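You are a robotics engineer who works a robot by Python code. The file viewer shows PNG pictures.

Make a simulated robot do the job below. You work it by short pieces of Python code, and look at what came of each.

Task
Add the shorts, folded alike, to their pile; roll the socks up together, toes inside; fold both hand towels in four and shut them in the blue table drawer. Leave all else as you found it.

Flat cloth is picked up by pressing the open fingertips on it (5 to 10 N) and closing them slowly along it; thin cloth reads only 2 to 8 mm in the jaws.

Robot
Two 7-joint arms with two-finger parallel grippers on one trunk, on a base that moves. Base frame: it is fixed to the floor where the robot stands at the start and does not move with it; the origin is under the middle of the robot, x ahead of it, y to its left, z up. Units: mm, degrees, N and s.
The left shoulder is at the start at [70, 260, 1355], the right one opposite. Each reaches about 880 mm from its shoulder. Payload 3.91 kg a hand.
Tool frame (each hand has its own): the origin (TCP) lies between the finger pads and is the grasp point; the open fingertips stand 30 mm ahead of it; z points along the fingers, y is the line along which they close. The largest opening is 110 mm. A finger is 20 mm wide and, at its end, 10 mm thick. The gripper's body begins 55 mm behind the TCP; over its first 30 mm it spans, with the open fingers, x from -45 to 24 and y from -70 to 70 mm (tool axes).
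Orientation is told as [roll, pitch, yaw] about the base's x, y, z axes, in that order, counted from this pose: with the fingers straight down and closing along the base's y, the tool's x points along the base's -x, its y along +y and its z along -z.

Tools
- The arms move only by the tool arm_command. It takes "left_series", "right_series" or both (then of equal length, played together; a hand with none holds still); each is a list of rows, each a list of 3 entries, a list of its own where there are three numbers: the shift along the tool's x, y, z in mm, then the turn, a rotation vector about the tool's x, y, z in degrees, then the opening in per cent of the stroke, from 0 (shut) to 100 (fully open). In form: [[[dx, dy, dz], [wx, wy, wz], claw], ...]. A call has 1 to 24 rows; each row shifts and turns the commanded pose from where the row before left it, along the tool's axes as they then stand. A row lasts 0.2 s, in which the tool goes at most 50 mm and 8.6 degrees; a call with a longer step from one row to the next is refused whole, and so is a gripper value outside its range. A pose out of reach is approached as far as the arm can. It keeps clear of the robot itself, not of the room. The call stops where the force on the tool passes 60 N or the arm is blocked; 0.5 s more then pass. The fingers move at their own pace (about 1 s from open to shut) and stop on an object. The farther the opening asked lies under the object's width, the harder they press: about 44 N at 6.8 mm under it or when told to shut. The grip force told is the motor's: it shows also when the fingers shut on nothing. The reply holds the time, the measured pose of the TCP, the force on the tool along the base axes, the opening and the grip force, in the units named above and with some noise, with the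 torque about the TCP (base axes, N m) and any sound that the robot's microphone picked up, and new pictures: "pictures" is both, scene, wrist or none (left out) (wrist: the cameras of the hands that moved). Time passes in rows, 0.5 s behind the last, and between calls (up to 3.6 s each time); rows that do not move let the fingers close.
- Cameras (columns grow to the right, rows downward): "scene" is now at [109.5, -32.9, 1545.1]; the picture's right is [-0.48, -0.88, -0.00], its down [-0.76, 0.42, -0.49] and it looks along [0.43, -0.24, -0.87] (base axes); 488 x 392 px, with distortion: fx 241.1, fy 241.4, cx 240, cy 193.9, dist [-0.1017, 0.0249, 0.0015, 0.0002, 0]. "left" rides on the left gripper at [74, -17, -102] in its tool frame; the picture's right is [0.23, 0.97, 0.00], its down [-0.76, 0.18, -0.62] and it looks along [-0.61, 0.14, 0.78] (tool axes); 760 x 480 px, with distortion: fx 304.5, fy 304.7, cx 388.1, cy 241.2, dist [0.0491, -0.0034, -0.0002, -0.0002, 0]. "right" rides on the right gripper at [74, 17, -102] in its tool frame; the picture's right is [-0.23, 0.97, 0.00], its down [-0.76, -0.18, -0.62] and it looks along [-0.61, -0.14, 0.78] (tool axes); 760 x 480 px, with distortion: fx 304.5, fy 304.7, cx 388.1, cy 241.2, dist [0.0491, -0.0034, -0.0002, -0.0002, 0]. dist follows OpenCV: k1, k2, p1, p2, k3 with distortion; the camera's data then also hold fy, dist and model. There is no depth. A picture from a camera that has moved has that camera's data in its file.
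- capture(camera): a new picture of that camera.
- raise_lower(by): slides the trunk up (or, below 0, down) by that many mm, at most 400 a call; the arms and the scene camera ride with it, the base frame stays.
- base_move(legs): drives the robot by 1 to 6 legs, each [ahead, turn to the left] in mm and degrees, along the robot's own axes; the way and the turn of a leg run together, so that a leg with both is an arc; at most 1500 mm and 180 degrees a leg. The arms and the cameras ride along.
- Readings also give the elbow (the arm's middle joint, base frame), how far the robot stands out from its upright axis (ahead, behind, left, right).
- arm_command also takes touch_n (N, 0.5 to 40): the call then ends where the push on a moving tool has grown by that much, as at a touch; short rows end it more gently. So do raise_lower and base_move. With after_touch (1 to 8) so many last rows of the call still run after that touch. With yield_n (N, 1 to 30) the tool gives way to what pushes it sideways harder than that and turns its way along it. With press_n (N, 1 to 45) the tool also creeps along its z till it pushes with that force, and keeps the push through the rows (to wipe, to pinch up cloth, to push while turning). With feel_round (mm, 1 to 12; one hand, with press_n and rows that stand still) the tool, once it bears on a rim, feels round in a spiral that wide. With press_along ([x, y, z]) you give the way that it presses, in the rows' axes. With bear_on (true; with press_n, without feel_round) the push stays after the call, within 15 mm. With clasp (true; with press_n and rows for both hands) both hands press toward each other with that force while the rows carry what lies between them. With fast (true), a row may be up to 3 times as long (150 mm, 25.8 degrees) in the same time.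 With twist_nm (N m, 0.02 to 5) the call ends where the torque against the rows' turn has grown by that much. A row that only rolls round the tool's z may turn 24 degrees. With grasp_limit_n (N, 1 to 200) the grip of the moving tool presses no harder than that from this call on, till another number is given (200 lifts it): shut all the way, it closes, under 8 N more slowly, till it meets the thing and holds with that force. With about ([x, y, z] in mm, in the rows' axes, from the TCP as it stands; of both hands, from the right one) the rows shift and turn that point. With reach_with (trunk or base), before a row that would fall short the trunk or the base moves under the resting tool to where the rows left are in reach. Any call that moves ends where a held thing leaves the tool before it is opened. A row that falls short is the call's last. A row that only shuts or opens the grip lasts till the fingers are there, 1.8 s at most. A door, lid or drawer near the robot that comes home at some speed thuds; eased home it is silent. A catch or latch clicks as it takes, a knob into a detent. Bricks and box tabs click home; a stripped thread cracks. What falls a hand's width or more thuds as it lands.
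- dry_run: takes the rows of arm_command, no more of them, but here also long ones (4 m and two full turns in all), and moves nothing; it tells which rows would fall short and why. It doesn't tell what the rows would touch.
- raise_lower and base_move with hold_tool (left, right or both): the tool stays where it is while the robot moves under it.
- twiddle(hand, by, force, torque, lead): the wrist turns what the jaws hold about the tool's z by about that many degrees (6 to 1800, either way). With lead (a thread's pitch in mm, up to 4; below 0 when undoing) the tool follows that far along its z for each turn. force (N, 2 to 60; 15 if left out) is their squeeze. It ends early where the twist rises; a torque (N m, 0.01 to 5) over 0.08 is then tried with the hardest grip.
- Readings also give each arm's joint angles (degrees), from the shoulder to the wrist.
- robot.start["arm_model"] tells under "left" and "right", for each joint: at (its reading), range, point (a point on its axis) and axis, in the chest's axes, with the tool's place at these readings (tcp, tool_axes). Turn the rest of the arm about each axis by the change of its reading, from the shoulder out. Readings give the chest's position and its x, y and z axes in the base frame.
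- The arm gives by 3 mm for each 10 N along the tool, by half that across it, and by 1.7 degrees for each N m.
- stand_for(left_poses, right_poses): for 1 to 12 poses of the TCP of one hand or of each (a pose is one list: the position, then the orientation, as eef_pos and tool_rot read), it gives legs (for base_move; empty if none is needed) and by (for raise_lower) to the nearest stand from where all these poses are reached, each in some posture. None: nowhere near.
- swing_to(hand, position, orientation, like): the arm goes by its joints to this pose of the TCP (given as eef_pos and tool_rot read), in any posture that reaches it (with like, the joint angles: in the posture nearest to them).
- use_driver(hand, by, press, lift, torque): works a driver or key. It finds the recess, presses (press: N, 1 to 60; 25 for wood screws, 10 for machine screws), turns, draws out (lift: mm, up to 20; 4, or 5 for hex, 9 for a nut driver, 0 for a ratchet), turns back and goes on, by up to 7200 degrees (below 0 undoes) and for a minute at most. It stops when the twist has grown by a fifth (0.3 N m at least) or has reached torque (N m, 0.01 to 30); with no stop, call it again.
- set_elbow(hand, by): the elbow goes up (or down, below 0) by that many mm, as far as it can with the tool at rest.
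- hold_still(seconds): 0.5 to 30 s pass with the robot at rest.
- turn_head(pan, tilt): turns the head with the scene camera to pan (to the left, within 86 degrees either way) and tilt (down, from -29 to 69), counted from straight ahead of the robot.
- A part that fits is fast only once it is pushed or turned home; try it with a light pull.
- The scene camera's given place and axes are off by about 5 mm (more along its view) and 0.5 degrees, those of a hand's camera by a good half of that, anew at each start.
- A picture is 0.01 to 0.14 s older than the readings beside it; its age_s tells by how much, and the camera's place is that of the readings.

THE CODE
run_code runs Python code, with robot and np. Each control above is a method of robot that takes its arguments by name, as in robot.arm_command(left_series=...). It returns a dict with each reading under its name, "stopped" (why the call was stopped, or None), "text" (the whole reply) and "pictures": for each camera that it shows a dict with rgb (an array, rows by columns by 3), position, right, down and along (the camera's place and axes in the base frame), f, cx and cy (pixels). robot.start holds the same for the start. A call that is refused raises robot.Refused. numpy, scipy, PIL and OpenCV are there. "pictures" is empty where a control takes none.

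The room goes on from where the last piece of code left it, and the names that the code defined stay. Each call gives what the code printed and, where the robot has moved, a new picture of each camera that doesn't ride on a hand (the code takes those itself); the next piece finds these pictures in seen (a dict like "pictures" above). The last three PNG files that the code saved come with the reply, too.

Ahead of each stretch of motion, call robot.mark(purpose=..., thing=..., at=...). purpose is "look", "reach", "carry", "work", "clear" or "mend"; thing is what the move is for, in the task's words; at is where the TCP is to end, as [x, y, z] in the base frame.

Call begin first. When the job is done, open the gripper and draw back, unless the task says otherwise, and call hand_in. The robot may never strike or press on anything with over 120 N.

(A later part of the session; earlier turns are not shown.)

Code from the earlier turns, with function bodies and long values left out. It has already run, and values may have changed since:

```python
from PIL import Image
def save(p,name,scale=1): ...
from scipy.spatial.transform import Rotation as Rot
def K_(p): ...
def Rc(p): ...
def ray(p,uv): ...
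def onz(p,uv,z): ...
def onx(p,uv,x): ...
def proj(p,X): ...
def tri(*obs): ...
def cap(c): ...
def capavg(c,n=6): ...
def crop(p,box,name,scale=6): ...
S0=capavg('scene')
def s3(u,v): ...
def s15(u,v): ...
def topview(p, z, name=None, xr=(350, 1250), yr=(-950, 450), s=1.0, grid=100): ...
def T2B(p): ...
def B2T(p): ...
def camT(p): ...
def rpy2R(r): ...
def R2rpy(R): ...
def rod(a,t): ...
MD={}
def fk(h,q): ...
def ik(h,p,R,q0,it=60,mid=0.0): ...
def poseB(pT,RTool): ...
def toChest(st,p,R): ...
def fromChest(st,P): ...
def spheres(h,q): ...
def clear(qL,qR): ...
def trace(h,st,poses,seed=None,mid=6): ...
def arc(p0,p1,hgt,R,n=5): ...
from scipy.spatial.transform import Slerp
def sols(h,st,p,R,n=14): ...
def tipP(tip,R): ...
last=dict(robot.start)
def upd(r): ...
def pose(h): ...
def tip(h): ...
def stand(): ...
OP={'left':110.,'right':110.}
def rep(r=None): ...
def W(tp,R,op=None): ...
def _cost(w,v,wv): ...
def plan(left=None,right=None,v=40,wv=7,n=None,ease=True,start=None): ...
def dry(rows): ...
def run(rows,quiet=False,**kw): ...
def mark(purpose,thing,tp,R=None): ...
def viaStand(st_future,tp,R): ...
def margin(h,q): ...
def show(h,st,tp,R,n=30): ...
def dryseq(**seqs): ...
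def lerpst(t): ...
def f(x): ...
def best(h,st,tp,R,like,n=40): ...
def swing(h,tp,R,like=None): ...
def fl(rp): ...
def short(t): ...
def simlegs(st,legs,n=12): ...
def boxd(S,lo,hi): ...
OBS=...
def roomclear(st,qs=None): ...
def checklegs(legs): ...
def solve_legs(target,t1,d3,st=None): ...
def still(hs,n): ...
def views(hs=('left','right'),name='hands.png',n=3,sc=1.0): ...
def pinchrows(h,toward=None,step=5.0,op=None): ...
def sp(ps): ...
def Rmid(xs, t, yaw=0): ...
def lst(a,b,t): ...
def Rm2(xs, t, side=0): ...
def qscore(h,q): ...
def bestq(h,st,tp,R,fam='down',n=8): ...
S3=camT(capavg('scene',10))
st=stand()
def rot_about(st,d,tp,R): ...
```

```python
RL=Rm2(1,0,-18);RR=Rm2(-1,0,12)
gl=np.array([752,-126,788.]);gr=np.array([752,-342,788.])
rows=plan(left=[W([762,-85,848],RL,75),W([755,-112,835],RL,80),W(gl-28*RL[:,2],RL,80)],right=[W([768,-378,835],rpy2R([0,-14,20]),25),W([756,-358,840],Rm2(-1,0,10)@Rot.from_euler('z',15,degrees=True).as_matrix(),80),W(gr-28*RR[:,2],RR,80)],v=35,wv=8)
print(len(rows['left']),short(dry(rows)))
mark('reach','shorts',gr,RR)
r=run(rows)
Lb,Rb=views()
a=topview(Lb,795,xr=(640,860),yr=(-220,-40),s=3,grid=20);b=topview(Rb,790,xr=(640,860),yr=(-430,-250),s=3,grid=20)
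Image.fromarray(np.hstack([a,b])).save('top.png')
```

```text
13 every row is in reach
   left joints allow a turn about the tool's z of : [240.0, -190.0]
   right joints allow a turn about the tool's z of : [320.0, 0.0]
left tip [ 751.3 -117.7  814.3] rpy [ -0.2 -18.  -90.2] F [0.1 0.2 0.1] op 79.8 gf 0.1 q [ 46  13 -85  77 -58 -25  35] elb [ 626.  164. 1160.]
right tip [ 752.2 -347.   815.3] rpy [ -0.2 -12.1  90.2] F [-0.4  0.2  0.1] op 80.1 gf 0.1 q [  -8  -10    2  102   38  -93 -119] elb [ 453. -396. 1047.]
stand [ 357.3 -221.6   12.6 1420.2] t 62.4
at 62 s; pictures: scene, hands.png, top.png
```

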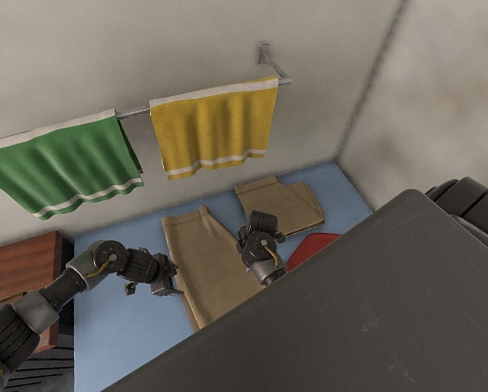

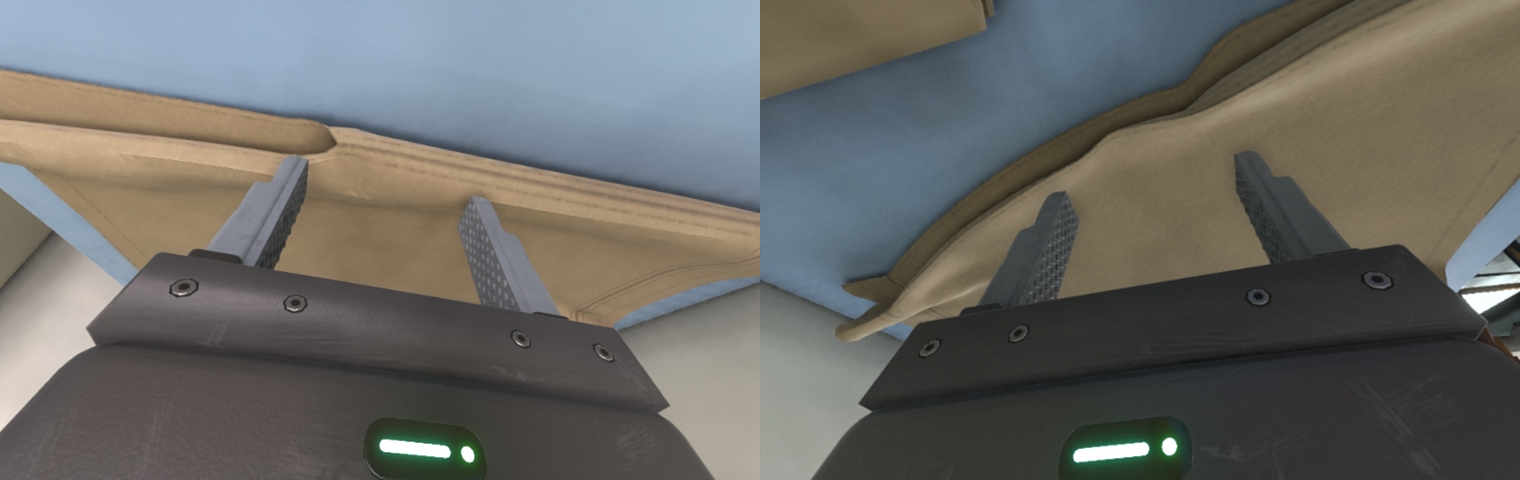

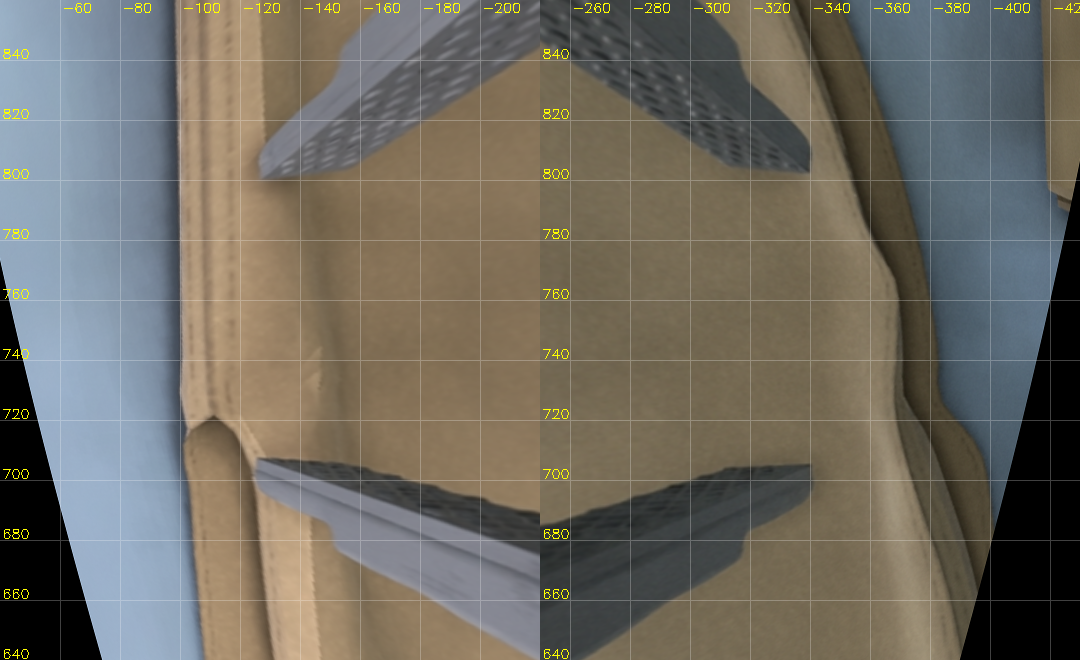

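```python
gl=np.array([752,-134,789.]);gr=np.array([752,-350,788.])
mark('reach','shorts',gr,RR)
rows=plan(left=[W(gl-7*RL[:,2],RL,80)],right=[W(gr-7*RR[:,2],RR,80)],v=10,n=3)
r=run(rows,quiet=True)
rows={h:still([h],6)[h]+pinchrows(h) for h in('left','right')}
print(len(rows['left']))
mark('work','shorts',gr,RR)
r=run(rows,press_n=9)
Lb,Rb=views()
```

```text
24
STOPPED stopped in row 4 (right hand): the arm was blocked (upper arm on the robot's body); the commanded pose is now the measured one
   left_mean force : [0.46, 0.3, -0.01]
   right_mean force : [-0.49, -0.07, -0.06]
   left joints allow a turn about the tool's z of : [240.0, -200.0]
   right joints allow a turn about the tool's z of : [320.0, 0.0]
   the right upper arm leant on something, up to 60 N : 
   hardest press of base, trunk or arm so far : 57 N
   stops so far : 1
   stopped in row 4 (right hand) : the arm was blocked (upper arm on the robot's body); the commanded pose is now the measured one
left tip [ 751.2 -124.2  801.3] rpy [ -0.1 -18.  -90.2] F [0.4 0.2 0.6] op 79.8 gf 0.1 q [ 45  12 -86  74 -56 -25  33] elb [ 624.  153. 1155.]
right tip [ 751.5 -349.7  807.5] rpy [ -0.1 -11.6  90.1] F [-0.5 -0.  -0.1] op 80.1 gf 0.0 q [  -7  -11    3  101   37  -92 -120] elb [ 453. -392. 1048.]
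stand [ 357.3 -221.6   12.6 1420.2] t 64.3
at 64 s; hardest press of base, trunk or arm so far: 57 N; pictures: scene, hands.png
```

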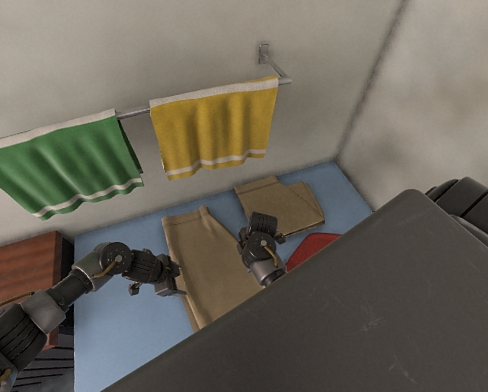

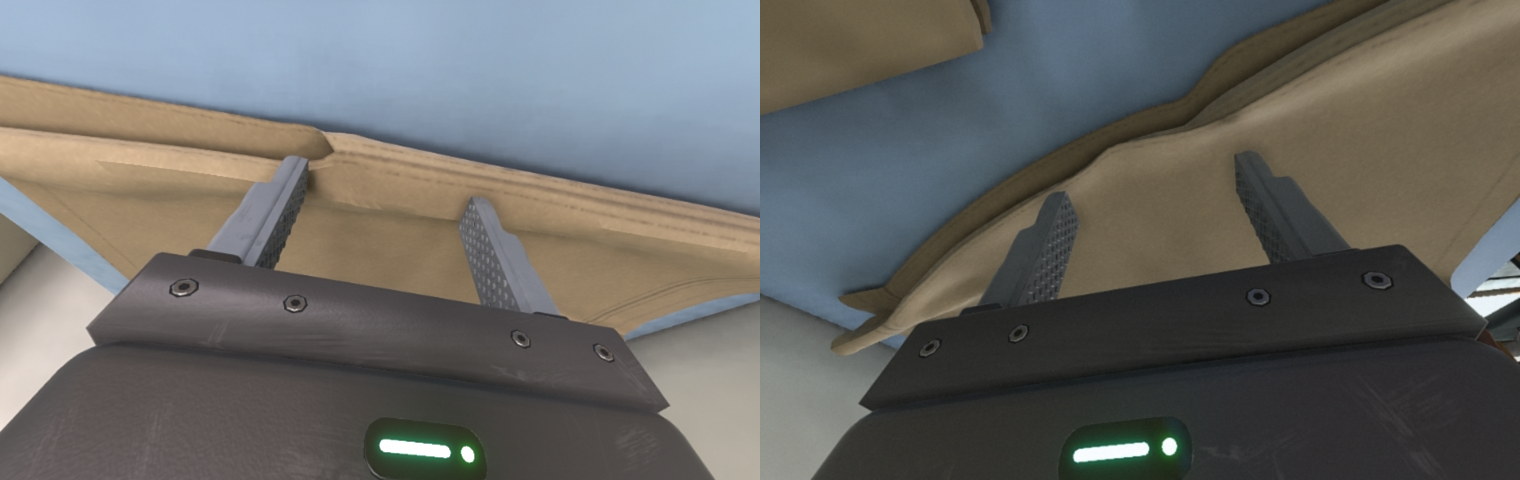

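```python
print(r['text'])
show('right',stand(),tip('right'),pose('right')[1],60)
print()
show('right',stand(),gr,RR,60)
```

```text
time_s: 64.3
left_eef_pos: [759.9, 12.0, 829.8]
left_tool_rot: [-0.1, -18.0, -80.6]
left_wrist_force: [0.4, 0.3, 0.6]
left_mean force: [0.46, 0.3, -0.01]
left_moment: [-0.01, 0.04, -0.02]
left_opening: 79.8
left_grasp_force: 0.1
left_joint angles: [44.9, 11.8, -85.9, 73.6, -55.8, -25.0, 32.9]
left_elbow: [590.0, 255.0, 1155.0]
right_eef_pos: [800.3, -225.4, 836.9]
right_tool_rot: [-0.1, -11.6, 99.7]
right_wrist_force: [-0.5, -0.1, -0.1]
right_mean force: [-0.49, -0.07, -0.06]
right_moment: [0.02, -0.08, -0.02]
right_opening: 80.1
right_grasp_force: 0.0
right_joint angles: [-7.3, -11.1, 3.0, 100.9, 37.3, -91.5, -119.6]
right_elbow: [512.0, -311.0, 1048.0]
left joints allow a turn about the tool's z of: [240.0, -200.0]
right joints allow a turn about the tool's z of: [320.0, 0.0]
the right upper arm leant on something, up to 60 N
trunk travel left (down, up): [-930.0, 10.0]
robot x, y, heading: [389.2, -158.9, 22.2]
stands out: [510.0, 280.0, 380.0, 330.0]
chest position: [392.2, -155.7, 1420.2]
chest axes: [[0.9272, 0.3746, -0.0001], [-0.3746, 0.9272, -0.0001], [0.0001, 0.0001, 1.0]]
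head pan, tilt: [-32.1, 55.1]
hardest press of base, trunk or arm so far: 57 N
stops so far: 1
stopped in row 4 (right hand): the arm was blocked (upper arm on the robot's body); the commanded pose is now the measured one
right [  67.   31. -135.  101.  -23.  -26.   71.] m 12 elb [ 815. -564. 1270.]
right [  60.   36. -121.  101.  -31.  -28.   65.] m 26 elb [ 791. -595. 1245.]
right [  50.   39. -104.  100.  -41.  -31.   58.] m 43 elb [ 758. -620. 1215.]
right [ 42.  40. -90.  99. -48. -34.  53.] m 36 elb [ 730. -632. 1190.]
right [ 33.  40. -75.  99. -55. -37.  48.] m 29 elb [ 700. -637. 1165.]
right [ 24.  38. -61.  98. -62. -41.  43.] m 22 elb [ 669. -634. 1140.]
right [ 14.  32. -41.  96. -71. -47.  35.] m 13 elb [ 625. -617. 1105.]
right [  8.  25. -26.  95. -80. -54.  29.] m 4 elb [ 589. -588. 1079.]
right [  -8.  -13.   11.  102.   10.  -91. -100.] m 10 elb [ 442. -385. 1050.]
right [ -8. -15.  17. 102. -10. -91. -87.] m 8 elb [ 443. -379. 1051.]
right [  2. -17.  38.  94. -82. -94. -34.] m 2 elb [ 498. -365. 1053.]

right [  69.   25. -145.   98.  -14.  -23.   74.] m 2 elb [ 823. -534. 1271.]
right [  59.   34. -125.   97.  -27.  -26.   64.] m 22 elb [ 791. -586. 1239.]
right [  51.   38. -109.   96.  -35.  -28.   57.] m 38 elb [ 762. -611. 1213.]
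right [ 43.  39. -95.  96. -42. -31.  51.] m 42 elb [ 734. -625. 1189.]
right [ 34.  39. -80.  95. -49. -35.  45.] m 35 elb [ 703. -633. 1164.]
right [ 23.  37. -60.  94. -57. -40.  37.] m 27 elb [ 661. -631. 1133.]
right [ 15.  33. -46.  93. -63. -45.  31.] m 21 elb [ 629. -621. 1109.]
right [  9.  28. -32.  92. -70. -51.  24.] m 14 elb [ 596. -601. 1087.]
right [  1.  11.  -1.  89. -82. -67.   6.] m 2 elb [ 532. -520. 1049.]
right [   1.  -17.   10.   91.   75.  -85. -162.] m 6 elb [ 498. -347. 1058.]
right [  -7.  -15.   11.   97.   22.  -88. -112.] m 8 elb [ 450. -375. 1052.]
right [ -3. -12.  27.  94. -59. -87. -46.] m 11 elb [ 473. -397. 1046.]
at 64 s; hardest press of base, trunk or arm so far: 57 N; pictures: none, as the robot has not moved
```

```python
def swingpath(h,q0,q1,n=12):
    T=[];
    for t in np.linspace(0,1,n):
        q=np.array(q0)*(1-t)+np.array(q1)*t;x,R,P,A=fk(h,q);T.append(fromChest(stand(),x+30*R[:,2]))
        o='left' if h=='right' else 'right';qs={h:q,o:last[o+'_joint angles']}
        c=roomclear(stand(),qs)
        print(T[-1].round(),'other',round(clear(qs['left'],qs['right'])),{k:round(c[k]) for k in('towel','wallR','table')})
tp1=np.array([760,-375,872.])
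q0,e=ik('right',*toChest(stand(),tipP(tp1,RR),RR),last['right_joint angles']);print(q0.round(),e)
tp2=np.array([752,-368,868.])
q1=best('right',stand(),tp2,RR,np.array([40,42,-80,105,-55,-35,55]));print(q1.round())
swingpath('right',q0,q1)
rows=plan(right=[W(tp1,RR)],v=25);print(short(dry(rows)))
```

```text
[  -6.   -1.   -4.  112.   41. -106. -113.] 0.3180789160176606
[ 41.  46. -80. 111. -61. -34.  61.]
[ 760. -375.  872.] other 224 {'towel': 87, 'wallR': 400, 'table': 20}
[ 819. -364.  895.] other 207 {'towel': 56, 'wallR': 388, 'table': 20}
[ 870. -341.  924.] other 188 {'towel': 13, 'wallR': 370, 'table': 20}
[ 907. -309.  953.] other 169 {'towel': -21, 'wallR': 352, 'table': 20}
[ 927. -272.  976.] other 152 {'towel': -34, 'wallR': 334, 'table': 20}
[ 929. -237.  988.] other 131 {'towel': -29, 'wallR': 315, 'table': 20}
[ 916. -210.  987.] other 113 {'towel': -16, 'wallR': 296, 'table': 20}
[ 891. -199.  972.] other 102 {'towel': 0, 'wallR': 277, 'table': 20}
[ 859. -208.  946.] other 88 {'towel': 23, 'wallR': 257, 'table': 20}
[ 824. -240.  915.] other 98 {'towel': 53, 'wallR': 238, 'table': 20}
[ 788. -294.  887.] other 148 {'towel': 66, 'wallR': 218, 'table': 20}
[ 752. -368.  868.] other 216 {'towel': 62, 'wallR': 198, 'table': 20}
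every row is in reach
at 64 s; hardest press of base, trunk or arm so far: 57 N; pictures: scene
```

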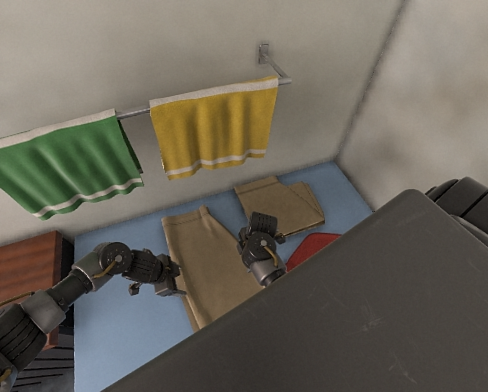

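```python
for t,sd in((22,0),(25,8),(30,12)):
    print(t,sd);show('right',stand(),[790,-365,840],Rm2(-1,t,sd),50)
    print(short(dry(plan(right=[W([790,-365,840],Rm2(-1,t,sd))]))))
```

```text
22 0
right [  73.   17. -145.  109.  -38.  -54.   98.] m 2 elb [ 837. -479. 1288.]
right [  66.   26. -131.  109.  -44.  -57.   88.] m 16 elb [ 818. -533. 1260.]
right [  48.   36. -101.  108.  -52.  -64.   68.] m 32 elb [ 756. -603. 1200.]
right [ 38.  38. -87. 108. -53. -67.  58.] m 31 elb [ 721. -621. 1173.]
right [ 28.  38. -72. 108. -53. -70.  47.] m 31 elb [ 682. -632. 1147.]
right [ 17.  37. -57. 108. -49. -73.  31.] m 35 elb [ 634. -636. 1120.]
right [  5.  33. -43. 109. -34. -76.   5.] m 35 elb [ 574. -630. 1094.]
right [ -2.  28. -37. 110. -14. -77. -20.] m 34 elb [ 531. -617. 1078.]
right [ -6.  24. -35. 110.   8. -77. -45.] m 34 elb [ 501. -596. 1066.]
right [-10.  12. -29. 109.  40. -75. -85.] m 35 elb [ 461. -532. 1048.]
every row is in reach
25 8
right [  69.   29. -145.  111.   -8.  -59.   65.] m 2 elb [ 820. -555. 1275.]
right [  55.   40. -122.  111.  -12.  -60.   46.] m 25 elb [ 767. -626. 1233.]
right [  44.   44. -106.  111.  -13.  -61.   35.] m 33 elb [ 728. -654. 1206.]
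right [ 34.  46. -91. 111. -15. -62.  25.] m 33 elb [ 691. -669. 1182.]
right [ 23.  45. -76. 111. -15. -62.  16.] m 33 elb [ 652. -676. 1159.]
right [ 13.  43. -62. 111. -16. -63.   6.] m 33 elb [ 612. -676. 1136.]
right [ -3.  34. -38. 111. -15. -65. -16.] m 33 elb [ 529. -649. 1094.]
right : row 1, 2, 3, 4, 5 (row 1: the arm would meet the robot's body; short by 5.0 mm and 3.0 degrees; another posture of the arm reaches the last pose; )
30 12
right [  62.   34. -145.  111.   20.  -61.   35.] m 2 elb [ 793. -594. 1248.]
right [  54.   41. -131.  111.   18.  -59.   25.] m 16 elb [ 759. -633. 1226.]
right [  42.   46. -113.  111.   15.  -58.   13.] m 33 elb [ 713. -665. 1200.]
right [ 32.  47. -98. 111.  12. -58.   5.] m 33 elb [ 677. -680. 1180.]
right [ 21.  47. -84. 111.  10. -57.  -2.] m 33 elb [ 640. -687. 1161.]
right [ 11.  45. -69. 111.   7. -57. -10.] m 33 elb [ 599. -688. 1140.]
right [ -2.  40. -50. 111.   3. -56. -21.] m 33 elb [ 542. -675. 1113.]
right [-12.  29. -31. 111.  -3. -57. -35.] m 33 elb [ 477. -637. 1085.]
right [-18.  18. -16. 111.  -8. -57. -49.] m 33 elb [ 426. -582. 1065.]
right : row 1, 2, 3, 4, 5, 6 (row 1: the arm would meet the robot's body; short by 4.0 mm and 3.0 degrees; another posture of the arm reaches the last pose; )
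at 64 s; hardest press of base, trunk or arm so far: 57 N; pictures: scene
```

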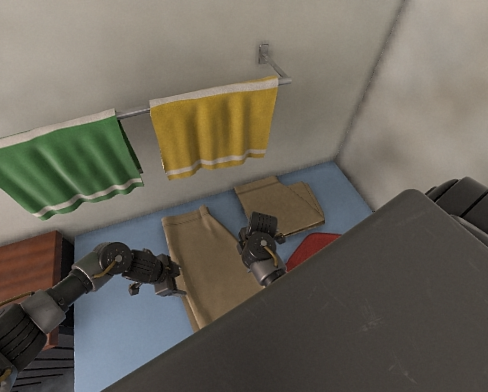

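```python
mark('mend','shorts',[790,-365,840],Rm2(-1,22,0))
r=run(plan(right=[W([790,-365,840],Rm2(-1,22,0))],v=20,wv=6))
if not r['stopped'] and last['right_joint angles'][1]>-5:
    r=upd(robot.set_elbow(hand='right',by=float(1180-last['right_elbow'][2])));rep(r)
```

```text
right joints allow a turn about the tool's z of : [20.0, -270.0]
   the right upper arm leant on something, up to 12 N : 
   hardest press of base, trunk or arm so far : 57 N
   stops so far : 1
left tip [ 751.  -123.8  801. ] rpy [ -0.1 -18.  -90.2] F [0.1 0.2 0.5] op 79.8 gf 0.1 q [ 45  12 -86  74 -56 -25  33] elb [ 624.  154. 1155.]
right tip [ 789.2 -364.4  840.6] rpy [-22.   -0.1  90. ] F [-0.6  0.2 -0.2] op 0.0 gf 30.3 q [ -12    0  -19  109   52  -71 -112] elb [ 434. -460. 1044.]
stand [ 357.3 -221.6   12.6 1419.9] t 65.8
   right hand out of reach, approached as far as the arm can : row 1
   hardest press of base, trunk or arm so far : 57 N
   stops so far : 1
left tip [ 751.3 -124.1  801.2] rpy [ -0.1 -18.  -90.2] F [0.2 0.2 0.2] op 79.8 gf 0.1 q [ 45  12 -86  74 -56 -25  33] elb [ 624.  153. 1155.]
right tip [ 789.9 -364.8  840.6] rpy [-22.    0.   90.1] F [-0.2  0.2 -0.6] op 0.0 gf 30.3 q [ 10  35 -49 109 -41 -75  17] elb [ 601. -635. 1105.]
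stand [ 357.3 -221.6   12.6 1420.6] t 68.3
at 68 s; hardest press of base, trunk or arm so far: 57 N; pictures: scene
```

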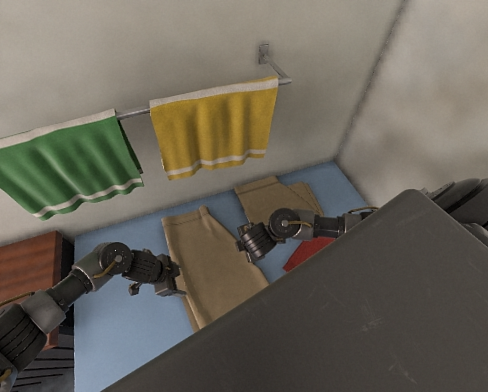

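```python
OP['left']=80.
def run(rows,quiet=False,**kw):
    N=len(next(iter(rows.values())));k=int(np.ceil(N/24));m=int(np.ceil(N/k))
    if any(x in kw for x in('press_n','yield_n')):
        for h in rows:
            q=last[h+'_joint angles'];assert q[1]>2,('elbow near chest',h,q)
    for i in range(0,N,m):
        r=upd(robot.arm_command(**{h+'_series':rows[h][i:i+m] for h in rows},**kw))
        for h in rows:
            OP[h]=rows[h][min(N,i+m)-1][2]*1.1
            if r['stopped'] and last[h+'_grasp_force']<3: OP[h]=float(last[h+'_opening'])
        if r['stopped']: break
    rep(r)
    return r
SKIP=('joints allow','so far')
def rep(r=None):
    if r is not None and r.get('stopped'): print('STOPPED',r['stopped'])
    if r is not None:
        for k in r:
            if k not in robot.start and k!='pictures' and not any(s in k for s in SKIP): print('  ',k,':',r[k])
    for h in('left','right'):
        p,R=pose(h)
        print(h,'tip',tip(h).round(1),'rpy',R2rpy(R).round(1),'F',B2T(last[h+'_wrist_force']).round(1),'op',last[h+'_opening'],'gf',last[h+'_grasp_force'],'q',np.round(last[h+'_joint angles']).astype(int),'elb',B2T(last[h+'_elbow']).round())
    print('stand',np.round(stand(),1),'t',last['time_s'])
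mark('mend','shorts',gr,RR)
rows=plan(left=[W([751,-126,803],RL,80),W(gl-8*RL[:,2],RL,80)],right=[W([756,-354,822],Rm2(-1,3,10),80),W(gr-9*RR[:,2],RR,80)],v=15,wv=6)
print(short(dry(rows)))
r=run(rows)
Lb,Rb=views()
```

```text
every row is in reach
left tip [ 752.3 -131.9  796.9] rpy [ -0.1 -18.  -90.2] F [-0.   0.4  0.7] op 79.8 gf 0.1 q [ 45  10 -86  72 -55 -25  32] elb [ 626.  146. 1153.]
right tip [ 752.4 -351.5  796.9] rpy [ -0.2 -12.   89.8] F [-0.8  0.2  0.2] op 79.4 gf 0.1 q [ 10  30 -35  94 -71 -50  29] elb [ 605. -609. 1093.]
stand [ 357.3 -221.6   12.6 1419.9] t 70.0
at 70 s; hardest press of base, trunk or arm so far: 57 N; pictures: scene, hands.png
```

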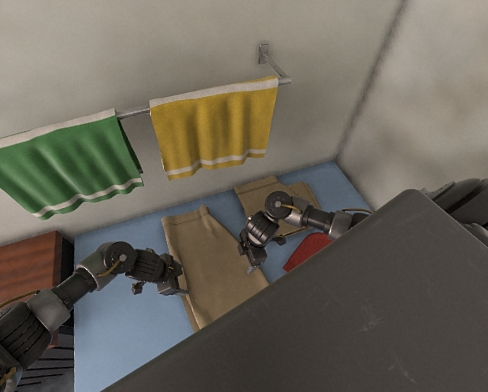

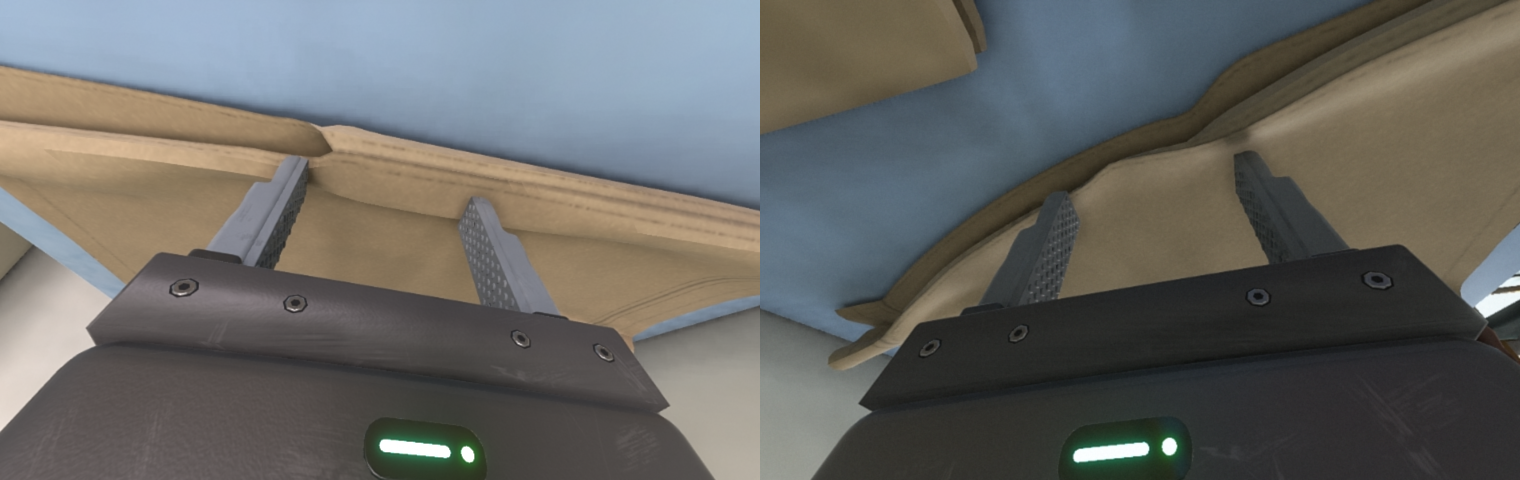

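```python
rows={h:still([h],6)[h]+pinchrows(h) for h in('left','right')}
mark('work','shorts',gr,RR)
r=run(rows,press_n=9)
Lb,Rb=views()
```

```text
left_mean force : [1.32, -0.25, 8.99]
   right_mean force : [-1.02, 0.62, 8.82]
left tip [ 753.1 -137.6  787.6] rpy [  0.5 -18.5 -90.3] F [ 0.3 -0.7 10.6] op 8.4 gf 40.3 q [ 44  10 -86  70 -53 -25  30] elb [ 623.  138. 1148.]
right tip [ 752.6 -348.   786.3] rpy [ -0.2 -12.1  89.8] F [0.3 1.5 7.2] op 8.0 gf 24.6 q [ 10  29 -36  92 -67 -49  25] elb [ 604. -605. 1091.]
stand [ 357.3 -221.6   12.6 1420. ] t 87.6
at 88 s; hardest press of base, trunk or arm so far: 57 N; pictures: scene, hands.png
```

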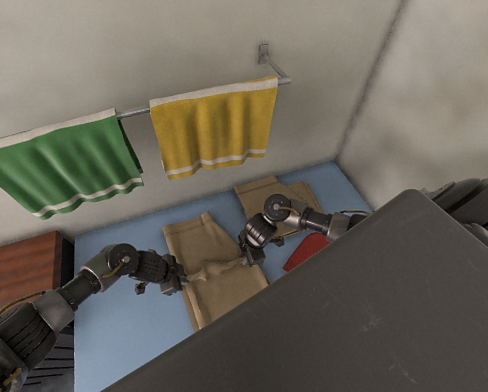

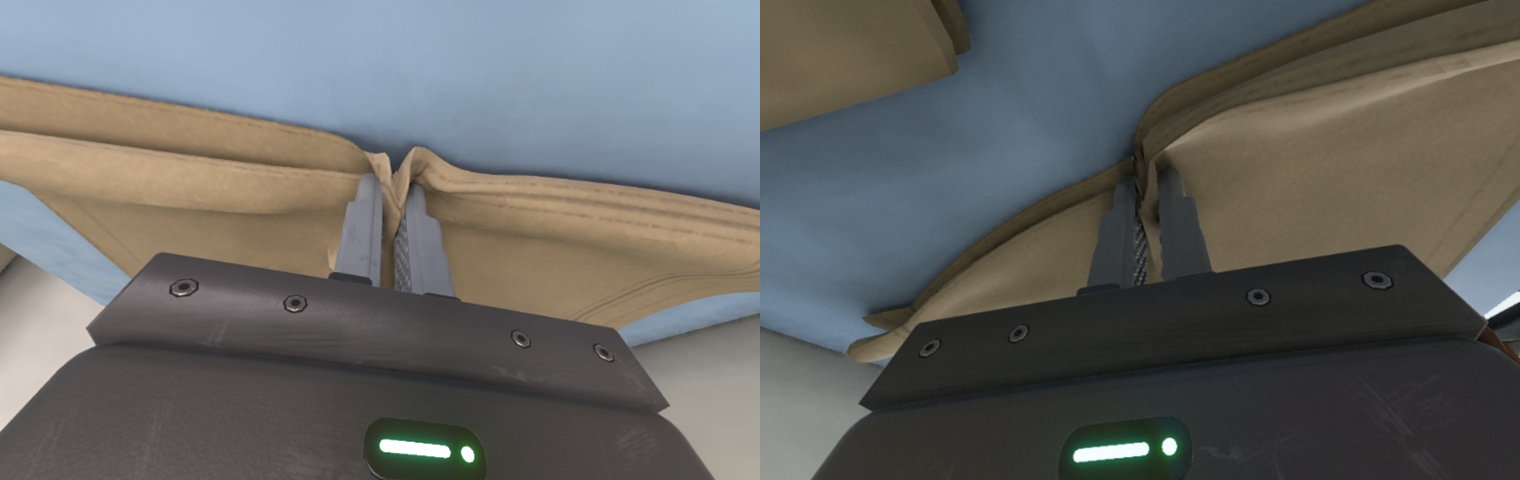

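```python
st=stand();STP=(st[0],st[1],-18,st[3])
bL,bR=-137.,-349.
def two(p,t,db=0,yaw=0):
    c=np.array([p[0],(bL+bR)/2+db,p[1]]);Rz=Rot.from_euler('z',yaw,degrees=True).as_matrix();hw=(bL-bR)/2
    return (c+Rz@[0,hw,0],Rz@Rm2(1,t,-18)),(c+Rz@[0,-hw,0],Rz@Rm2(-1,t,12))
Ks=[two((755,860),3),two((775,960),18),two((835,1060),40,0,6)]
a,b=Ks[-1]
mid=[(rot_about(st,-30.6,*a),rot_about(st,-30.6,*b))]
K2=[two((880,1060),52,-300,-10),two((980,1055),66,-315),two((1045,1035),72,-315),two((950,960),62,-315),two((818,830),48,-315),two((770,870),48,-315)]
sl=[(st,*k[0]) for k in Ks]+[(STP,*k[0]) for k in mid+K2];sr=[(st,*k[1]) for k in Ks]+[(STP,*k[1]) for k in mid+K2]
txt=dryseq(left=sl,right=sr);print(short(txt))
if 'every' in txt:
    mark('carry','shorts',*Ks[-1][1])
    r=run(plan(left=[W(*k[0],0) for k in Ks],right=[W(*k[1],0) for k in Ks],v=22,wv=5))
    Lb,Rb=views()
    S=camT(capavg('scene'));crop(S,(110,130,350,370),'a.png',4)
```

```text
every row is in reach
left tip [ 825.4 -138.9 1055.1] rpy [ 40.5 -13.5 -95.4] F [ 0.3 -1.9 -1.2] op 7.3 gf 35.6 q [ 70  12 -95 119 -71 -61  81] elb [ 709.  172. 1291.]
right tip [ 847.1 -348.8 1055.6] rpy [-40.3  -9.3 104. ] F [-2.2  3.  -1.7] op 7.7 gf 22.5 q [ 69  46 -96 140 -75 -67  87] elb [ 798. -644. 1312.]
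stand [ 357.3 -221.6   12.6 1419.5] t 91.2
at 94 s; hardest press of base, trunk or arm so far: 57 N; pictures: scene, hands.png, a.png
```

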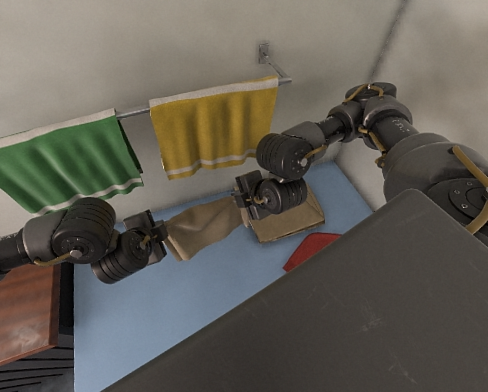

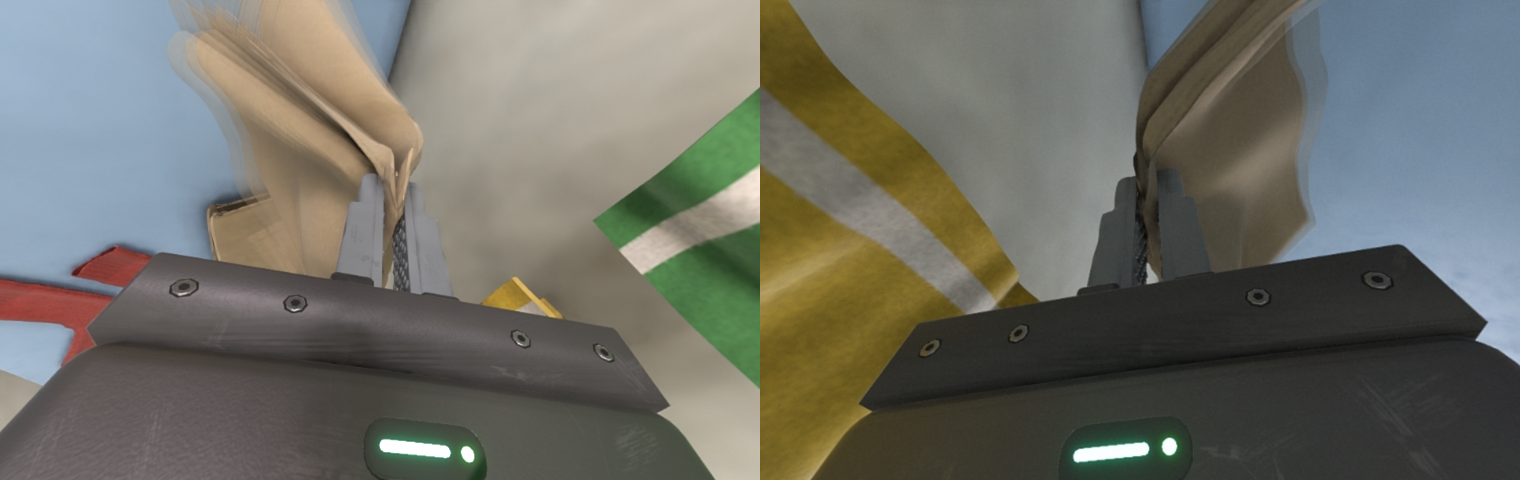

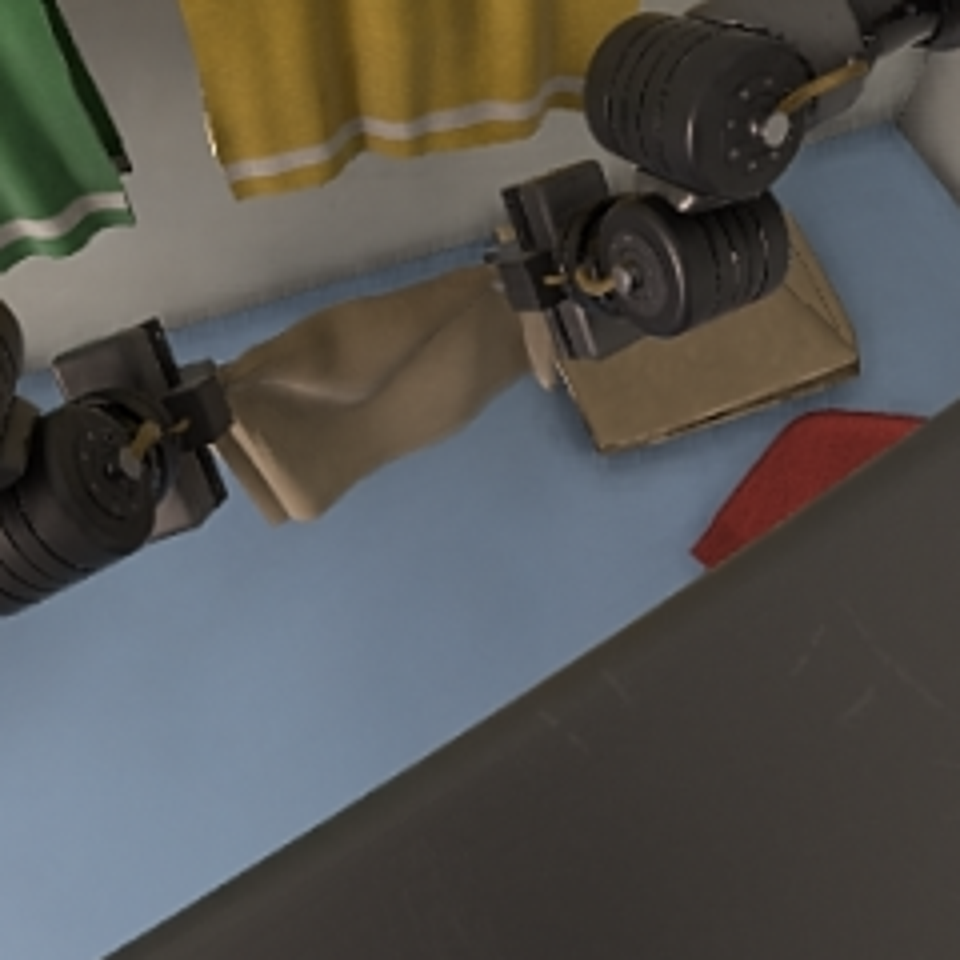

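```python
def predict(sl=None,sr=None,sub=5,verbose=True):
    qs={h:np.array(last[h+'_joint angles'],float) for h in MD};seqs={h:s for h,s in(('left',sl),('right',sr)) if s}
    prev={h:(stand(),tip(h),pose(h)[1]) for h in seqs};n=len(next(iter(seqs.values())))
    for i in range(n):
        worst={};emax=0
        for t in np.linspace(0,1,sub+1)[1:]:
            for h in seqs:
                s0,p0,R0_=prev[h];s1,p1,R1_=seqs[h][i]
                if np.shape(R1_)==(3,):R1_=rpy2R(R1_)
                a0_,Ra=toChest(s0,p0,R0_);a1_,Rb_=toChest(s1,p1,R1_)
                R=Slerp([0,1],Rot.from_matrix([Ra,Rb_]))(t).as_matrix();p=a0_*(1-t)+a1_*t
                qs[h],e=ik(h,p-30*R[:,2],R,qs[h],it=30);emax=max(emax,e);s=lst(s0,s1,t)
            c=roomclear(s,qs);c['arms']=clear(qs['left'],qs['right'])
            for k in('towel','wallR','wall','arms','counter'): worst[k]=min(worst.get(k,9999),round(c[k]))
        for h in seqs:
            s1,p1,R1_=seqs[h][i];prev[h]=(s1,p1,rpy2R(R1_) if np.shape(R1_)==(3,) else R1_)
        if verbose: print(i+1,'e',round(emax),worst,*[(qs[h].round().astype(int).tolist(),fromChest(s,fk(h,qs[h])[2][3]).round().astype(int).tolist()) for h in seqs])
    return qs
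OBS['towel']=([908,-490,1100],[960,160,1350])
for pe in(-12,-18):
    STP=(st[0],st[1],pe,st[3]);d=pe-st[2]
    mid=[(rot_about(st,d,tip('left'),pose('left')[1]),rot_about(st,d,tip('right'),pose('right')[1]))]
    sl=[(STP,*k[0]) for k in mid+K2];sr=[(STP,*k[1]) for k in mid+K2]
    predict(sl,sr);print(short(dryseq(left=sl,right=sr)))
```

```text
1 e 0 {'towel': 12, 'wallR': 69, 'wall': 174, 'arms': 175, 'counter': 326} ([70, 12, -95, 118, -69, -61, 78], [836, -5, 1291]) ([68, 46, -95, 139, -73, -66, 84], [575, -791, 1309])
2 e 0 {'towel': 14, 'wallR': 26, 'wall': 166, 'arms': 175, 'counter': 406} ([73, 1, -103, 94, -42, -67, 60], [826, -81, 1302]) ([41, 62, -66, 115, -16, -38, 0], [443, -834, 1275])
3 e 0 {'towel': -31, 'wallR': 31, 'wall': 86, 'arms': 176, 'counter': 469} ([76, -8, -118, 75, -25, -70, 58], [811, -135, 1316]) ([43, 50, -65, 87, -5, -12, -19], [501, -797, 1238])
4 e 0 {'towel': -35, 'wallR': 70, 'wall': 22, 'arms': 177, 'counter': 494} ([75, -13, -132, 58, -13, -60, 58], [795, -161, 1308]) ([46, 39, -66, 67, 1, -1, -25], [552, -751, 1211])
5 e 0 {'towel': -32, 'wallR': 82, 'wall': 41, 'arms': 177, 'counter': 481} ([68, -13, -128, 65, -18, -66, 60], [779, -156, 1266]) ([37, 47, -68, 79, 0, -6, -22], [492, -778, 1204])
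6 e 0 {'towel': 55, 'wallR': 78, 'wall': 142, 'arms': 177, 'counter': 451} ([52, -17, -130, 58, -15, -62, 62], [713, -169, 1186]) ([25, 49, -72, 78, 2, -6, -22], [437, -779, 1182])
7 e 0 {'towel': 125, 'wallR': 50, 'wall': 256, 'arms': 177, 'counter': 445} ([53, -15, -123, 72, -21, -75, 63], [723, -159, 1188]) ([21, 59, -72, 93, 5, -12, -21], [396, -810, 1216])
every row is in reach
1 e 0 {'towel': -8, 'wallR': 49, 'wall': 154, 'arms': 175, 'counter': 329} ([70, 12, -95, 118, -69, -61, 78], [856, -56, 1291]) ([68, 46, -95, 139, -73, -66, 84], [514, -811, 1309])
2 e 0 {'towel': -6, 'wallR': 32, 'wall': 156, 'arms': 174, 'counter': 436} ([72, 6, -100, 99, -52, -71, 69], [849, -96, 1298]) ([46, 54, -68, 110, -21, -37, 0], [432, -822, 1258])
3 e 0 {'towel': -31, 'wallR': 44, 'wall': 86, 'arms': 176, 'counter': 476} ([77, -2, -116, 81, -35, -75, 68], [837, -147, 1319]) ([49, 42, -68, 81, -8, -10, -21], [494, -782, 1230])
4 e 0 {'towel': -35, 'wallR': 86, 'wall': 22, 'arms': 177, 'counter': 503} ([78, -8, -133, 66, -21, -66, 68], [824, -175, 1324]) ([50, 30, -69, 59, -2, 3, -26], [550, -731, 1211])
5 e 0 {'towel': -32, 'wallR': 97, 'wall': 41, 'arms': 177, 'counter': 493} ([70, -8, -127, 71, -25, -70, 70], [807, -172, 1274]) ([42, 39, -71, 73, -4, -4, -24], [484, -763, 1196])
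6 e 0 {'towel': 51, 'wallR': 92, 'wall': 142, 'arms': 177, 'counter': 466} ([54, -13, -130, 63, -22, -66, 72], [740, -186, 1192]) ([31, 43, -75, 74, -3, -5, -24], [424, -766, 1171])
7 e 0 {'towel': 103, 'wallR': 62, 'wall': 256, 'arms': 177, 'counter': 458} ([53, -11, -121, 76, -30, -79, 72], [744, -175, 1187]) ([28, 53, -74, 90, -2, -11, -23], [377, -798, 1201])
every row is in reach
at 94 s; hardest press of base, trunk or arm so far: 57 N; pictures: scene
```

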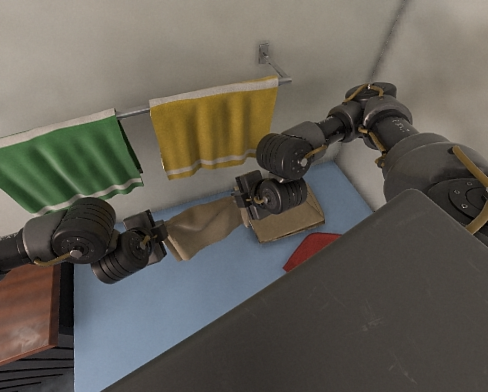

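```python
def show(h,st,tp,R,n=40):
    S=sols(h,st,tipP(tp,R),R,n);S.sort(key=lambda q:q[2])
    lastq=None
    for q in S:
        if lastq is not None and np.abs(q-lastq).max()<14: continue
        lastq=q;c=roomclear(st,{h:q});print(h,q.round(),'m',round(margin(h,q)),'elb',fromChest(st,fk(h,q)[2][3]).round(),{k:round(c[k]) for k in('towel','wallR','table')})
for h in MD: show(h,st,tip(h),pose(h)[1])
STP=(st[0],st[1],-16,st[3])
for t,z in((72,1035),(86,1025)):
    k=two((1035,z),t,-315);print(t)
    show('left',STP,*k[0]);show('right',STP,*k[1])
```

```text
left [ 106.  -13. -145.  120.  -26.  -53.  103.] m 2 elb [ 740.   29. 1495.] {'towel': 80, 'wallR': 758, 'table': 271}
left [  93.    2. -126.  120.  -44.  -55.   92.] m 21 elb [ 742.  118. 1423.] {'towel': 80, 'wallR': 758, 'table': 271}
left [  79.   10. -107.  119.  -59.  -58.   83.] m 25 elb [ 722.  163. 1342.] {'towel': 80, 'wallR': 758, 'table': 271}
left [ 67.  13. -91. 118. -72. -61.  77.] m 12 elb [ 695.  176. 1275.] {'towel': 80, 'wallR': 758, 'table': 271}
left [  27.    4.  -71.  118.   81.  -89. -108.] m 3 elb [ 547.   86. 1087.] {'towel': 80, 'wallR': 757, 'table': 248}
left [ 19.   3. -60. 119.  54. -87. -93.] m 25 elb [ 504.   74. 1066.] {'towel': 80, 'wallR': 758, 'table': 227}
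left [ 14.   2. -50. 120.  31. -87. -80.] m 24 elb [ 477.   62. 1057.] {'towel': 80, 'wallR': 758, 'table': 218}
left [ 10.   0. -43. 120.  12. -86. -70.] m 23 elb [ 462.   48. 1052.] {'towel': 80, 'wallR': 758, 'table': 214}
left [  6.  -9. -23. 120. -39. -87. -41.] m 14 elb [ 452.   -6. 1054.] {'towel': 80, 'wallR': 758, 'table': 216}
left [  6. -13. -16. 119. -56. -87. -33.] m 10 elb [ 457.  -30. 1059.] {'towel': 80, 'wallR': 758, 'table': 221}
left [  8. -21.  -6. 117. -82. -89. -18.] m 2 elb [ 474.  -69. 1075.] {'towel': 80, 'wallR': 758, 'table': 236}
right [  96.   38. -145.  138.  -15.  -68.   60.] m 2 elb [ 832. -608. 1428.] {'towel': 57, 'wallR': 252, 'table': 272}
right [  92.   41. -135.  138.  -30.  -68.   67.] m 6 elb [ 825. -623. 1407.] {'towel': 57, 'wallR': 237, 'table': 272}
right [  83.   45. -120.  138.  -45.  -67.   72.] m 6 elb [ 812. -643. 1372.] {'towel': 57, 'wallR': 217, 'table': 272}
right [ 69.  46. -97. 139. -72. -66.  84.] m 5 elb [ 794. -648. 1314.] {'towel': 57, 'wallR': 212, 'table': 272}
right [ 59.  46. -83. 139. -82. -65.  84.] m 2 elb [ 777. -652. 1279.] {'towel': 56, 'wallR': 208, 'table': 272}
right [ 22.  39. -69. 140.  82. -87. -94.] m 2 elb [ 653. -643. 1135.] {'towel': 57, 'wallR': 217, 'table': 272}
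right [  7.  29. -44. 139.  65. -90. -99.] m 5 elb [ 581. -608. 1085.] {'towel': 57, 'wallR': 252, 'table': 246}
right [  -4.  -20.   10.  138.   14.  -94. -120.] m 3 elb [ 461. -337. 1061.] {'towel': 57, 'wallR': 400, 'table': 223}
72
left [  82.  -18. -145.   63.  -36.  -59.   93.] m 2 elb [ 792. -215. 1344.] {'towel': -35, 'wallR': 456, 'table': 210}
left [  80.  -13. -137.   64.  -28.  -63.   78.] m 10 elb [ 807. -189. 1332.] {'towel': -35, 'wallR': 456, 'table': 210}
left [  77.   -9. -132.   66.  -18.  -66.   64.] m 14 elb [ 816. -167. 1317.] {'towel': -35, 'wallR': 456, 'table': 210}
left [  73.   -5. -126.   66.   -4.  -68.   44.] m 18 elb [ 821. -142. 1294.] {'towel': -35, 'wallR': 456, 'table': 210}
left [  69.   -2. -121.   66.    9.  -67.   27.] m 21 elb [ 818. -126. 1271.] {'towel': -35, 'wallR': 456, 'table': 210}
left [  65.   -1. -116.   65.   19.  -66.   13.] m 22 elb [ 811. -116. 1248.] {'towel': -35, 'wallR': 456, 'table': 210}
left [ 53.  -0. -99.  62.  38. -57. -20.] m 23 elb [ 776. -106. 1191.] {'towel': -35, 'wallR': 456, 'table': 210}
left [ 46.  -2. -85.  61.  44. -49. -38.] m 21 elb [ 744. -110. 1158.] {'towel': -35, 'wallR': 456, 'table': 210}
left [ 39.  -5. -71.  60.  45. -40. -52.] m 18 elb [ 711. -120. 1135.] {'towel': -35, 'wallR': 456, 'table': 210}
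left [ 33. -10. -56.  61.  43. -31. -67.] m 13 elb [ 675. -137. 1119.] {'towel': -35, 'wallR': 456, 'table': 210}
left [ 27. -15. -41.  62.  39. -24. -80.] m 8 elb [ 642. -158. 1112.] {'towel': -35, 'wallR': 456, 'table': 210}
right [  77.   27. -145.   61.   38.  -13.   24.] m 2 elb [ 626. -733. 1318.] {'towel': 151, 'wallR': 127, 'table': 211}
right [  70.   33. -122.   63.   28.   -6.    8.] m 25 elb [ 595. -753. 1290.] {'towel': 151, 'wallR': 107, 'table': 211}
right [  64.   35. -108.   64.   21.   -3.   -1.] m 39 elb [ 578. -757. 1270.] {'towel': 151, 'wallR': 103, 'table': 211}
right [ 55.  36. -85.  65.   9.  -0. -15.] m 59 elb [ 554. -755. 1236.] {'towel': 151, 'wallR': 105, 'table': 211}
right [ 49.  35. -70.  65.   1.   0. -24.] m 58 elb [ 542. -747. 1213.] {'towel': 151, 'wallR': 113, 'table': 211}
right [ 43.  33. -56.  65.  -7.  -0. -34.] m 56 elb [ 533. -733. 1190.] {'towel': 151, 'wallR': 127, 'table': 211}
right [ 39.  29. -41.  64. -16.  -2. -44.] m 52 elb [ 529. -714. 1168.] {'towel': 151, 'wallR': 133, 'table': 211}
right [ 64. -21. 104.  65. -13. -72. 170.] m 2 elb [ 693. -476. 1252.] {'towel': 128, 'wallR': 133, 'table': 211}
right [ 74. -16. 119.  63.  26. -70. 124.] m 7 elb [ 714. -514. 1306.] {'towel': 129, 'wallR': 133, 'table': 211}
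86
left [  71.  -14. -145.   55.   -5.  -74.   58.] m 2 elb [ 787. -189. 1279.] {'towel': -12, 'wallR': 456, 'table': 174}
left [  68.  -11. -142.   54.   15.  -74.   37.] m 5 elb [ 790. -171. 1261.] {'towel': -12, 'wallR': 456, 'table': 173}
left [  63.   -9. -137.   51.   32.  -70.   18.] m 10 elb [ 782. -157. 1234.] {'towel': -12, 'wallR': 456, 'table': 173}
left [  56.   -8. -126.   46.   46.  -60.   -4.] m 15 elb [ 762. -147. 1198.] {'towel': -12, 'wallR': 456, 'table': 173}
left [  50.   -8. -112.   43.   53.  -50.  -19.] m 15 elb [ 740. -144. 1173.] {'towel': -12, 'wallR': 456, 'table': 173}
left [ 38. -11. -79.  42.  54. -24. -47.] m 12 elb [ 690. -151. 1136.] {'towel': -12, 'wallR': 456, 'table': 173}
left [ 34. -13. -64.  43.  51. -13. -59.] m 10 elb [ 670. -157. 1127.] {'towel': -12, 'wallR': 456, 'table': 173}
left [ 29. -16. -47.  47.  44.  -3. -73.] m 7 elb [ 645. -166. 1118.] {'towel': -12, 'wallR': 456, 'table': 173}
left [ 25. -20. -32.  50.  35.   4. -86.] m 3 elb [ 620. -179. 1114.] {'towel': -12, 'wallR': 456, 'table': 173}
right [  64.   22. -145.   40.   55.  -15.   25.] m 2 elb [ 616. -695. 1238.] {'towel': 152, 'wallR': 129, 'table': 173}
right [  59.   26. -124.   44.   49.   -3.   10.] m 23 elb [ 595. -708. 1225.] {'towel': 152, 'wallR': 133, 'table': 173}
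right [  54.   28. -105.   48.   40.    6.   -3.] m 42 elb [ 576. -714. 1210.] {'towel': 152, 'wallR': 133, 'table': 173}
right [ 48.  29. -85.  51.  29.  12. -17.] m 49 elb [ 557. -715. 1192.] {'towel': 152, 'wallR': 133, 'table': 173}
right [ 43.  29. -69.  53.  18.  15. -29.] m 51 elb [ 543. -710. 1175.] {'towel': 152, 'wallR': 133, 'table': 174}
right [ 38.  27. -54.  54.   7.  17. -41.] m 50 elb [ 533. -698. 1158.] {'towel': 152, 'wallR': 133, 'table': 173}
right [ 34.  24. -37.  54.  -6.  17. -54.] m 47 elb [ 528. -681. 1142.] {'towel': 152, 'wallR': 133, 'table': 174}
right [ 61. -13. 121.  49. -35. -72. 170.] m 2 elb [ 676. -520. 1223.] {'towel': 148, 'wallR': 133, 'table': 173}
right [ 72.  -2. 141.  48.  39. -70.  90.] m 6 elb [ 691. -593. 1283.] {'towel': 152, 'wallR': 133, 'table': 174}
at 94 s; hardest press of base, trunk or arm so far: 57 N; pictures: none, as the robot has not moved
```

```python
k=two((905,1056),76,-315)
mark('carry','shorts',*k[1])
r=upd(robot.base_move(legs=[[0,-26]]));rep(r)
k0=two((850,1058),58,-270,-9)
st=stand()
sl=[(st,*x[0]) for x in(k0,k)];sr=[(st,*x[1]) for x in(k0,k)]
predict(sl,sr)
rows=plan(left=[W(*x[0],0) for x in(k0,k)],right=[W(*x[1],0) for x in(k0,k)],v=16,wv=4);print(len(rows['left']),short(dry(rows)))
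```

```text
left tip [ 812.1 -355.  1054. ] rpy [  40.5  -13.5 -121.7] F [-0.4 -1.2 -1.3] op 7.3 gf 35.3 q [ 70  12 -95 119 -71 -61  81] elb [ 846.  -23. 1290.]
right tip [ 737.7 -552.  1056.1] rpy [-40.4  -9.3  77.7] F [-0.4  2.8 -1.4] op 7.7 gf 22.2 q [ 69  45 -97 140 -75 -67  87] elb [ 565. -793. 1313.]
stand [ 359.9 -217.7  -14.  1419.5] t 96.6
1 e 0 {'towel': 6, 'wallR': 43, 'wall': 168, 'arms': 175, 'counter': 417} ([71, 0, -105, 103, -61, -81, 81], [829, -94, 1288]) ([26, 58, -56, 120, -4, -41, -17], [398, -813, 1229])
2 e 0 {'towel': 25, 'wallR': 49, 'wall': 162, 'arms': 176, 'counter': 469} ([71, -14, -118, 80, -53, -91, 84], [788, -177, 1286]) ([26, 53, -55, 97, 8, -7, -32], [414, -796, 1205])
14 every row is in reach
at 97 s; hardest press of base, trunk or arm so far: 57 N; pictures: scene
```

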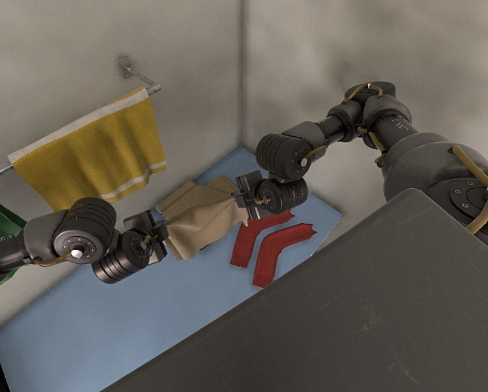

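```python
r=run(rows)
Lb,Rb=views(n=1)
S=camT(capavg('scene',1));save(S,'scene.png',3)
```

```text
left tip [ 905.1 -451.6 1056.4] rpy [  76.5   -4.3 -107.5] F [ 0.3 -2.  -2.4] op 7.3 gf 35.2 q [  70  -13 -117   80  -54  -92   84] elb [ 790. -175. 1284.]
right tip [ 905.5 -663.4 1056.5] rpy [-76.2  -2.8 101.7] F [-1.5  5.9 -0.9] op 7.7 gf 21.1 q [ 25  53 -54  97   8  -7 -32] elb [ 414. -796. 1203.]
stand [ 359.9 -217.7  -14.  1419.5] t 102.4
at 104 s; hardest press of base, trunk or arm so far: 57 N; pictures: scene, hands.png, scene.png
```

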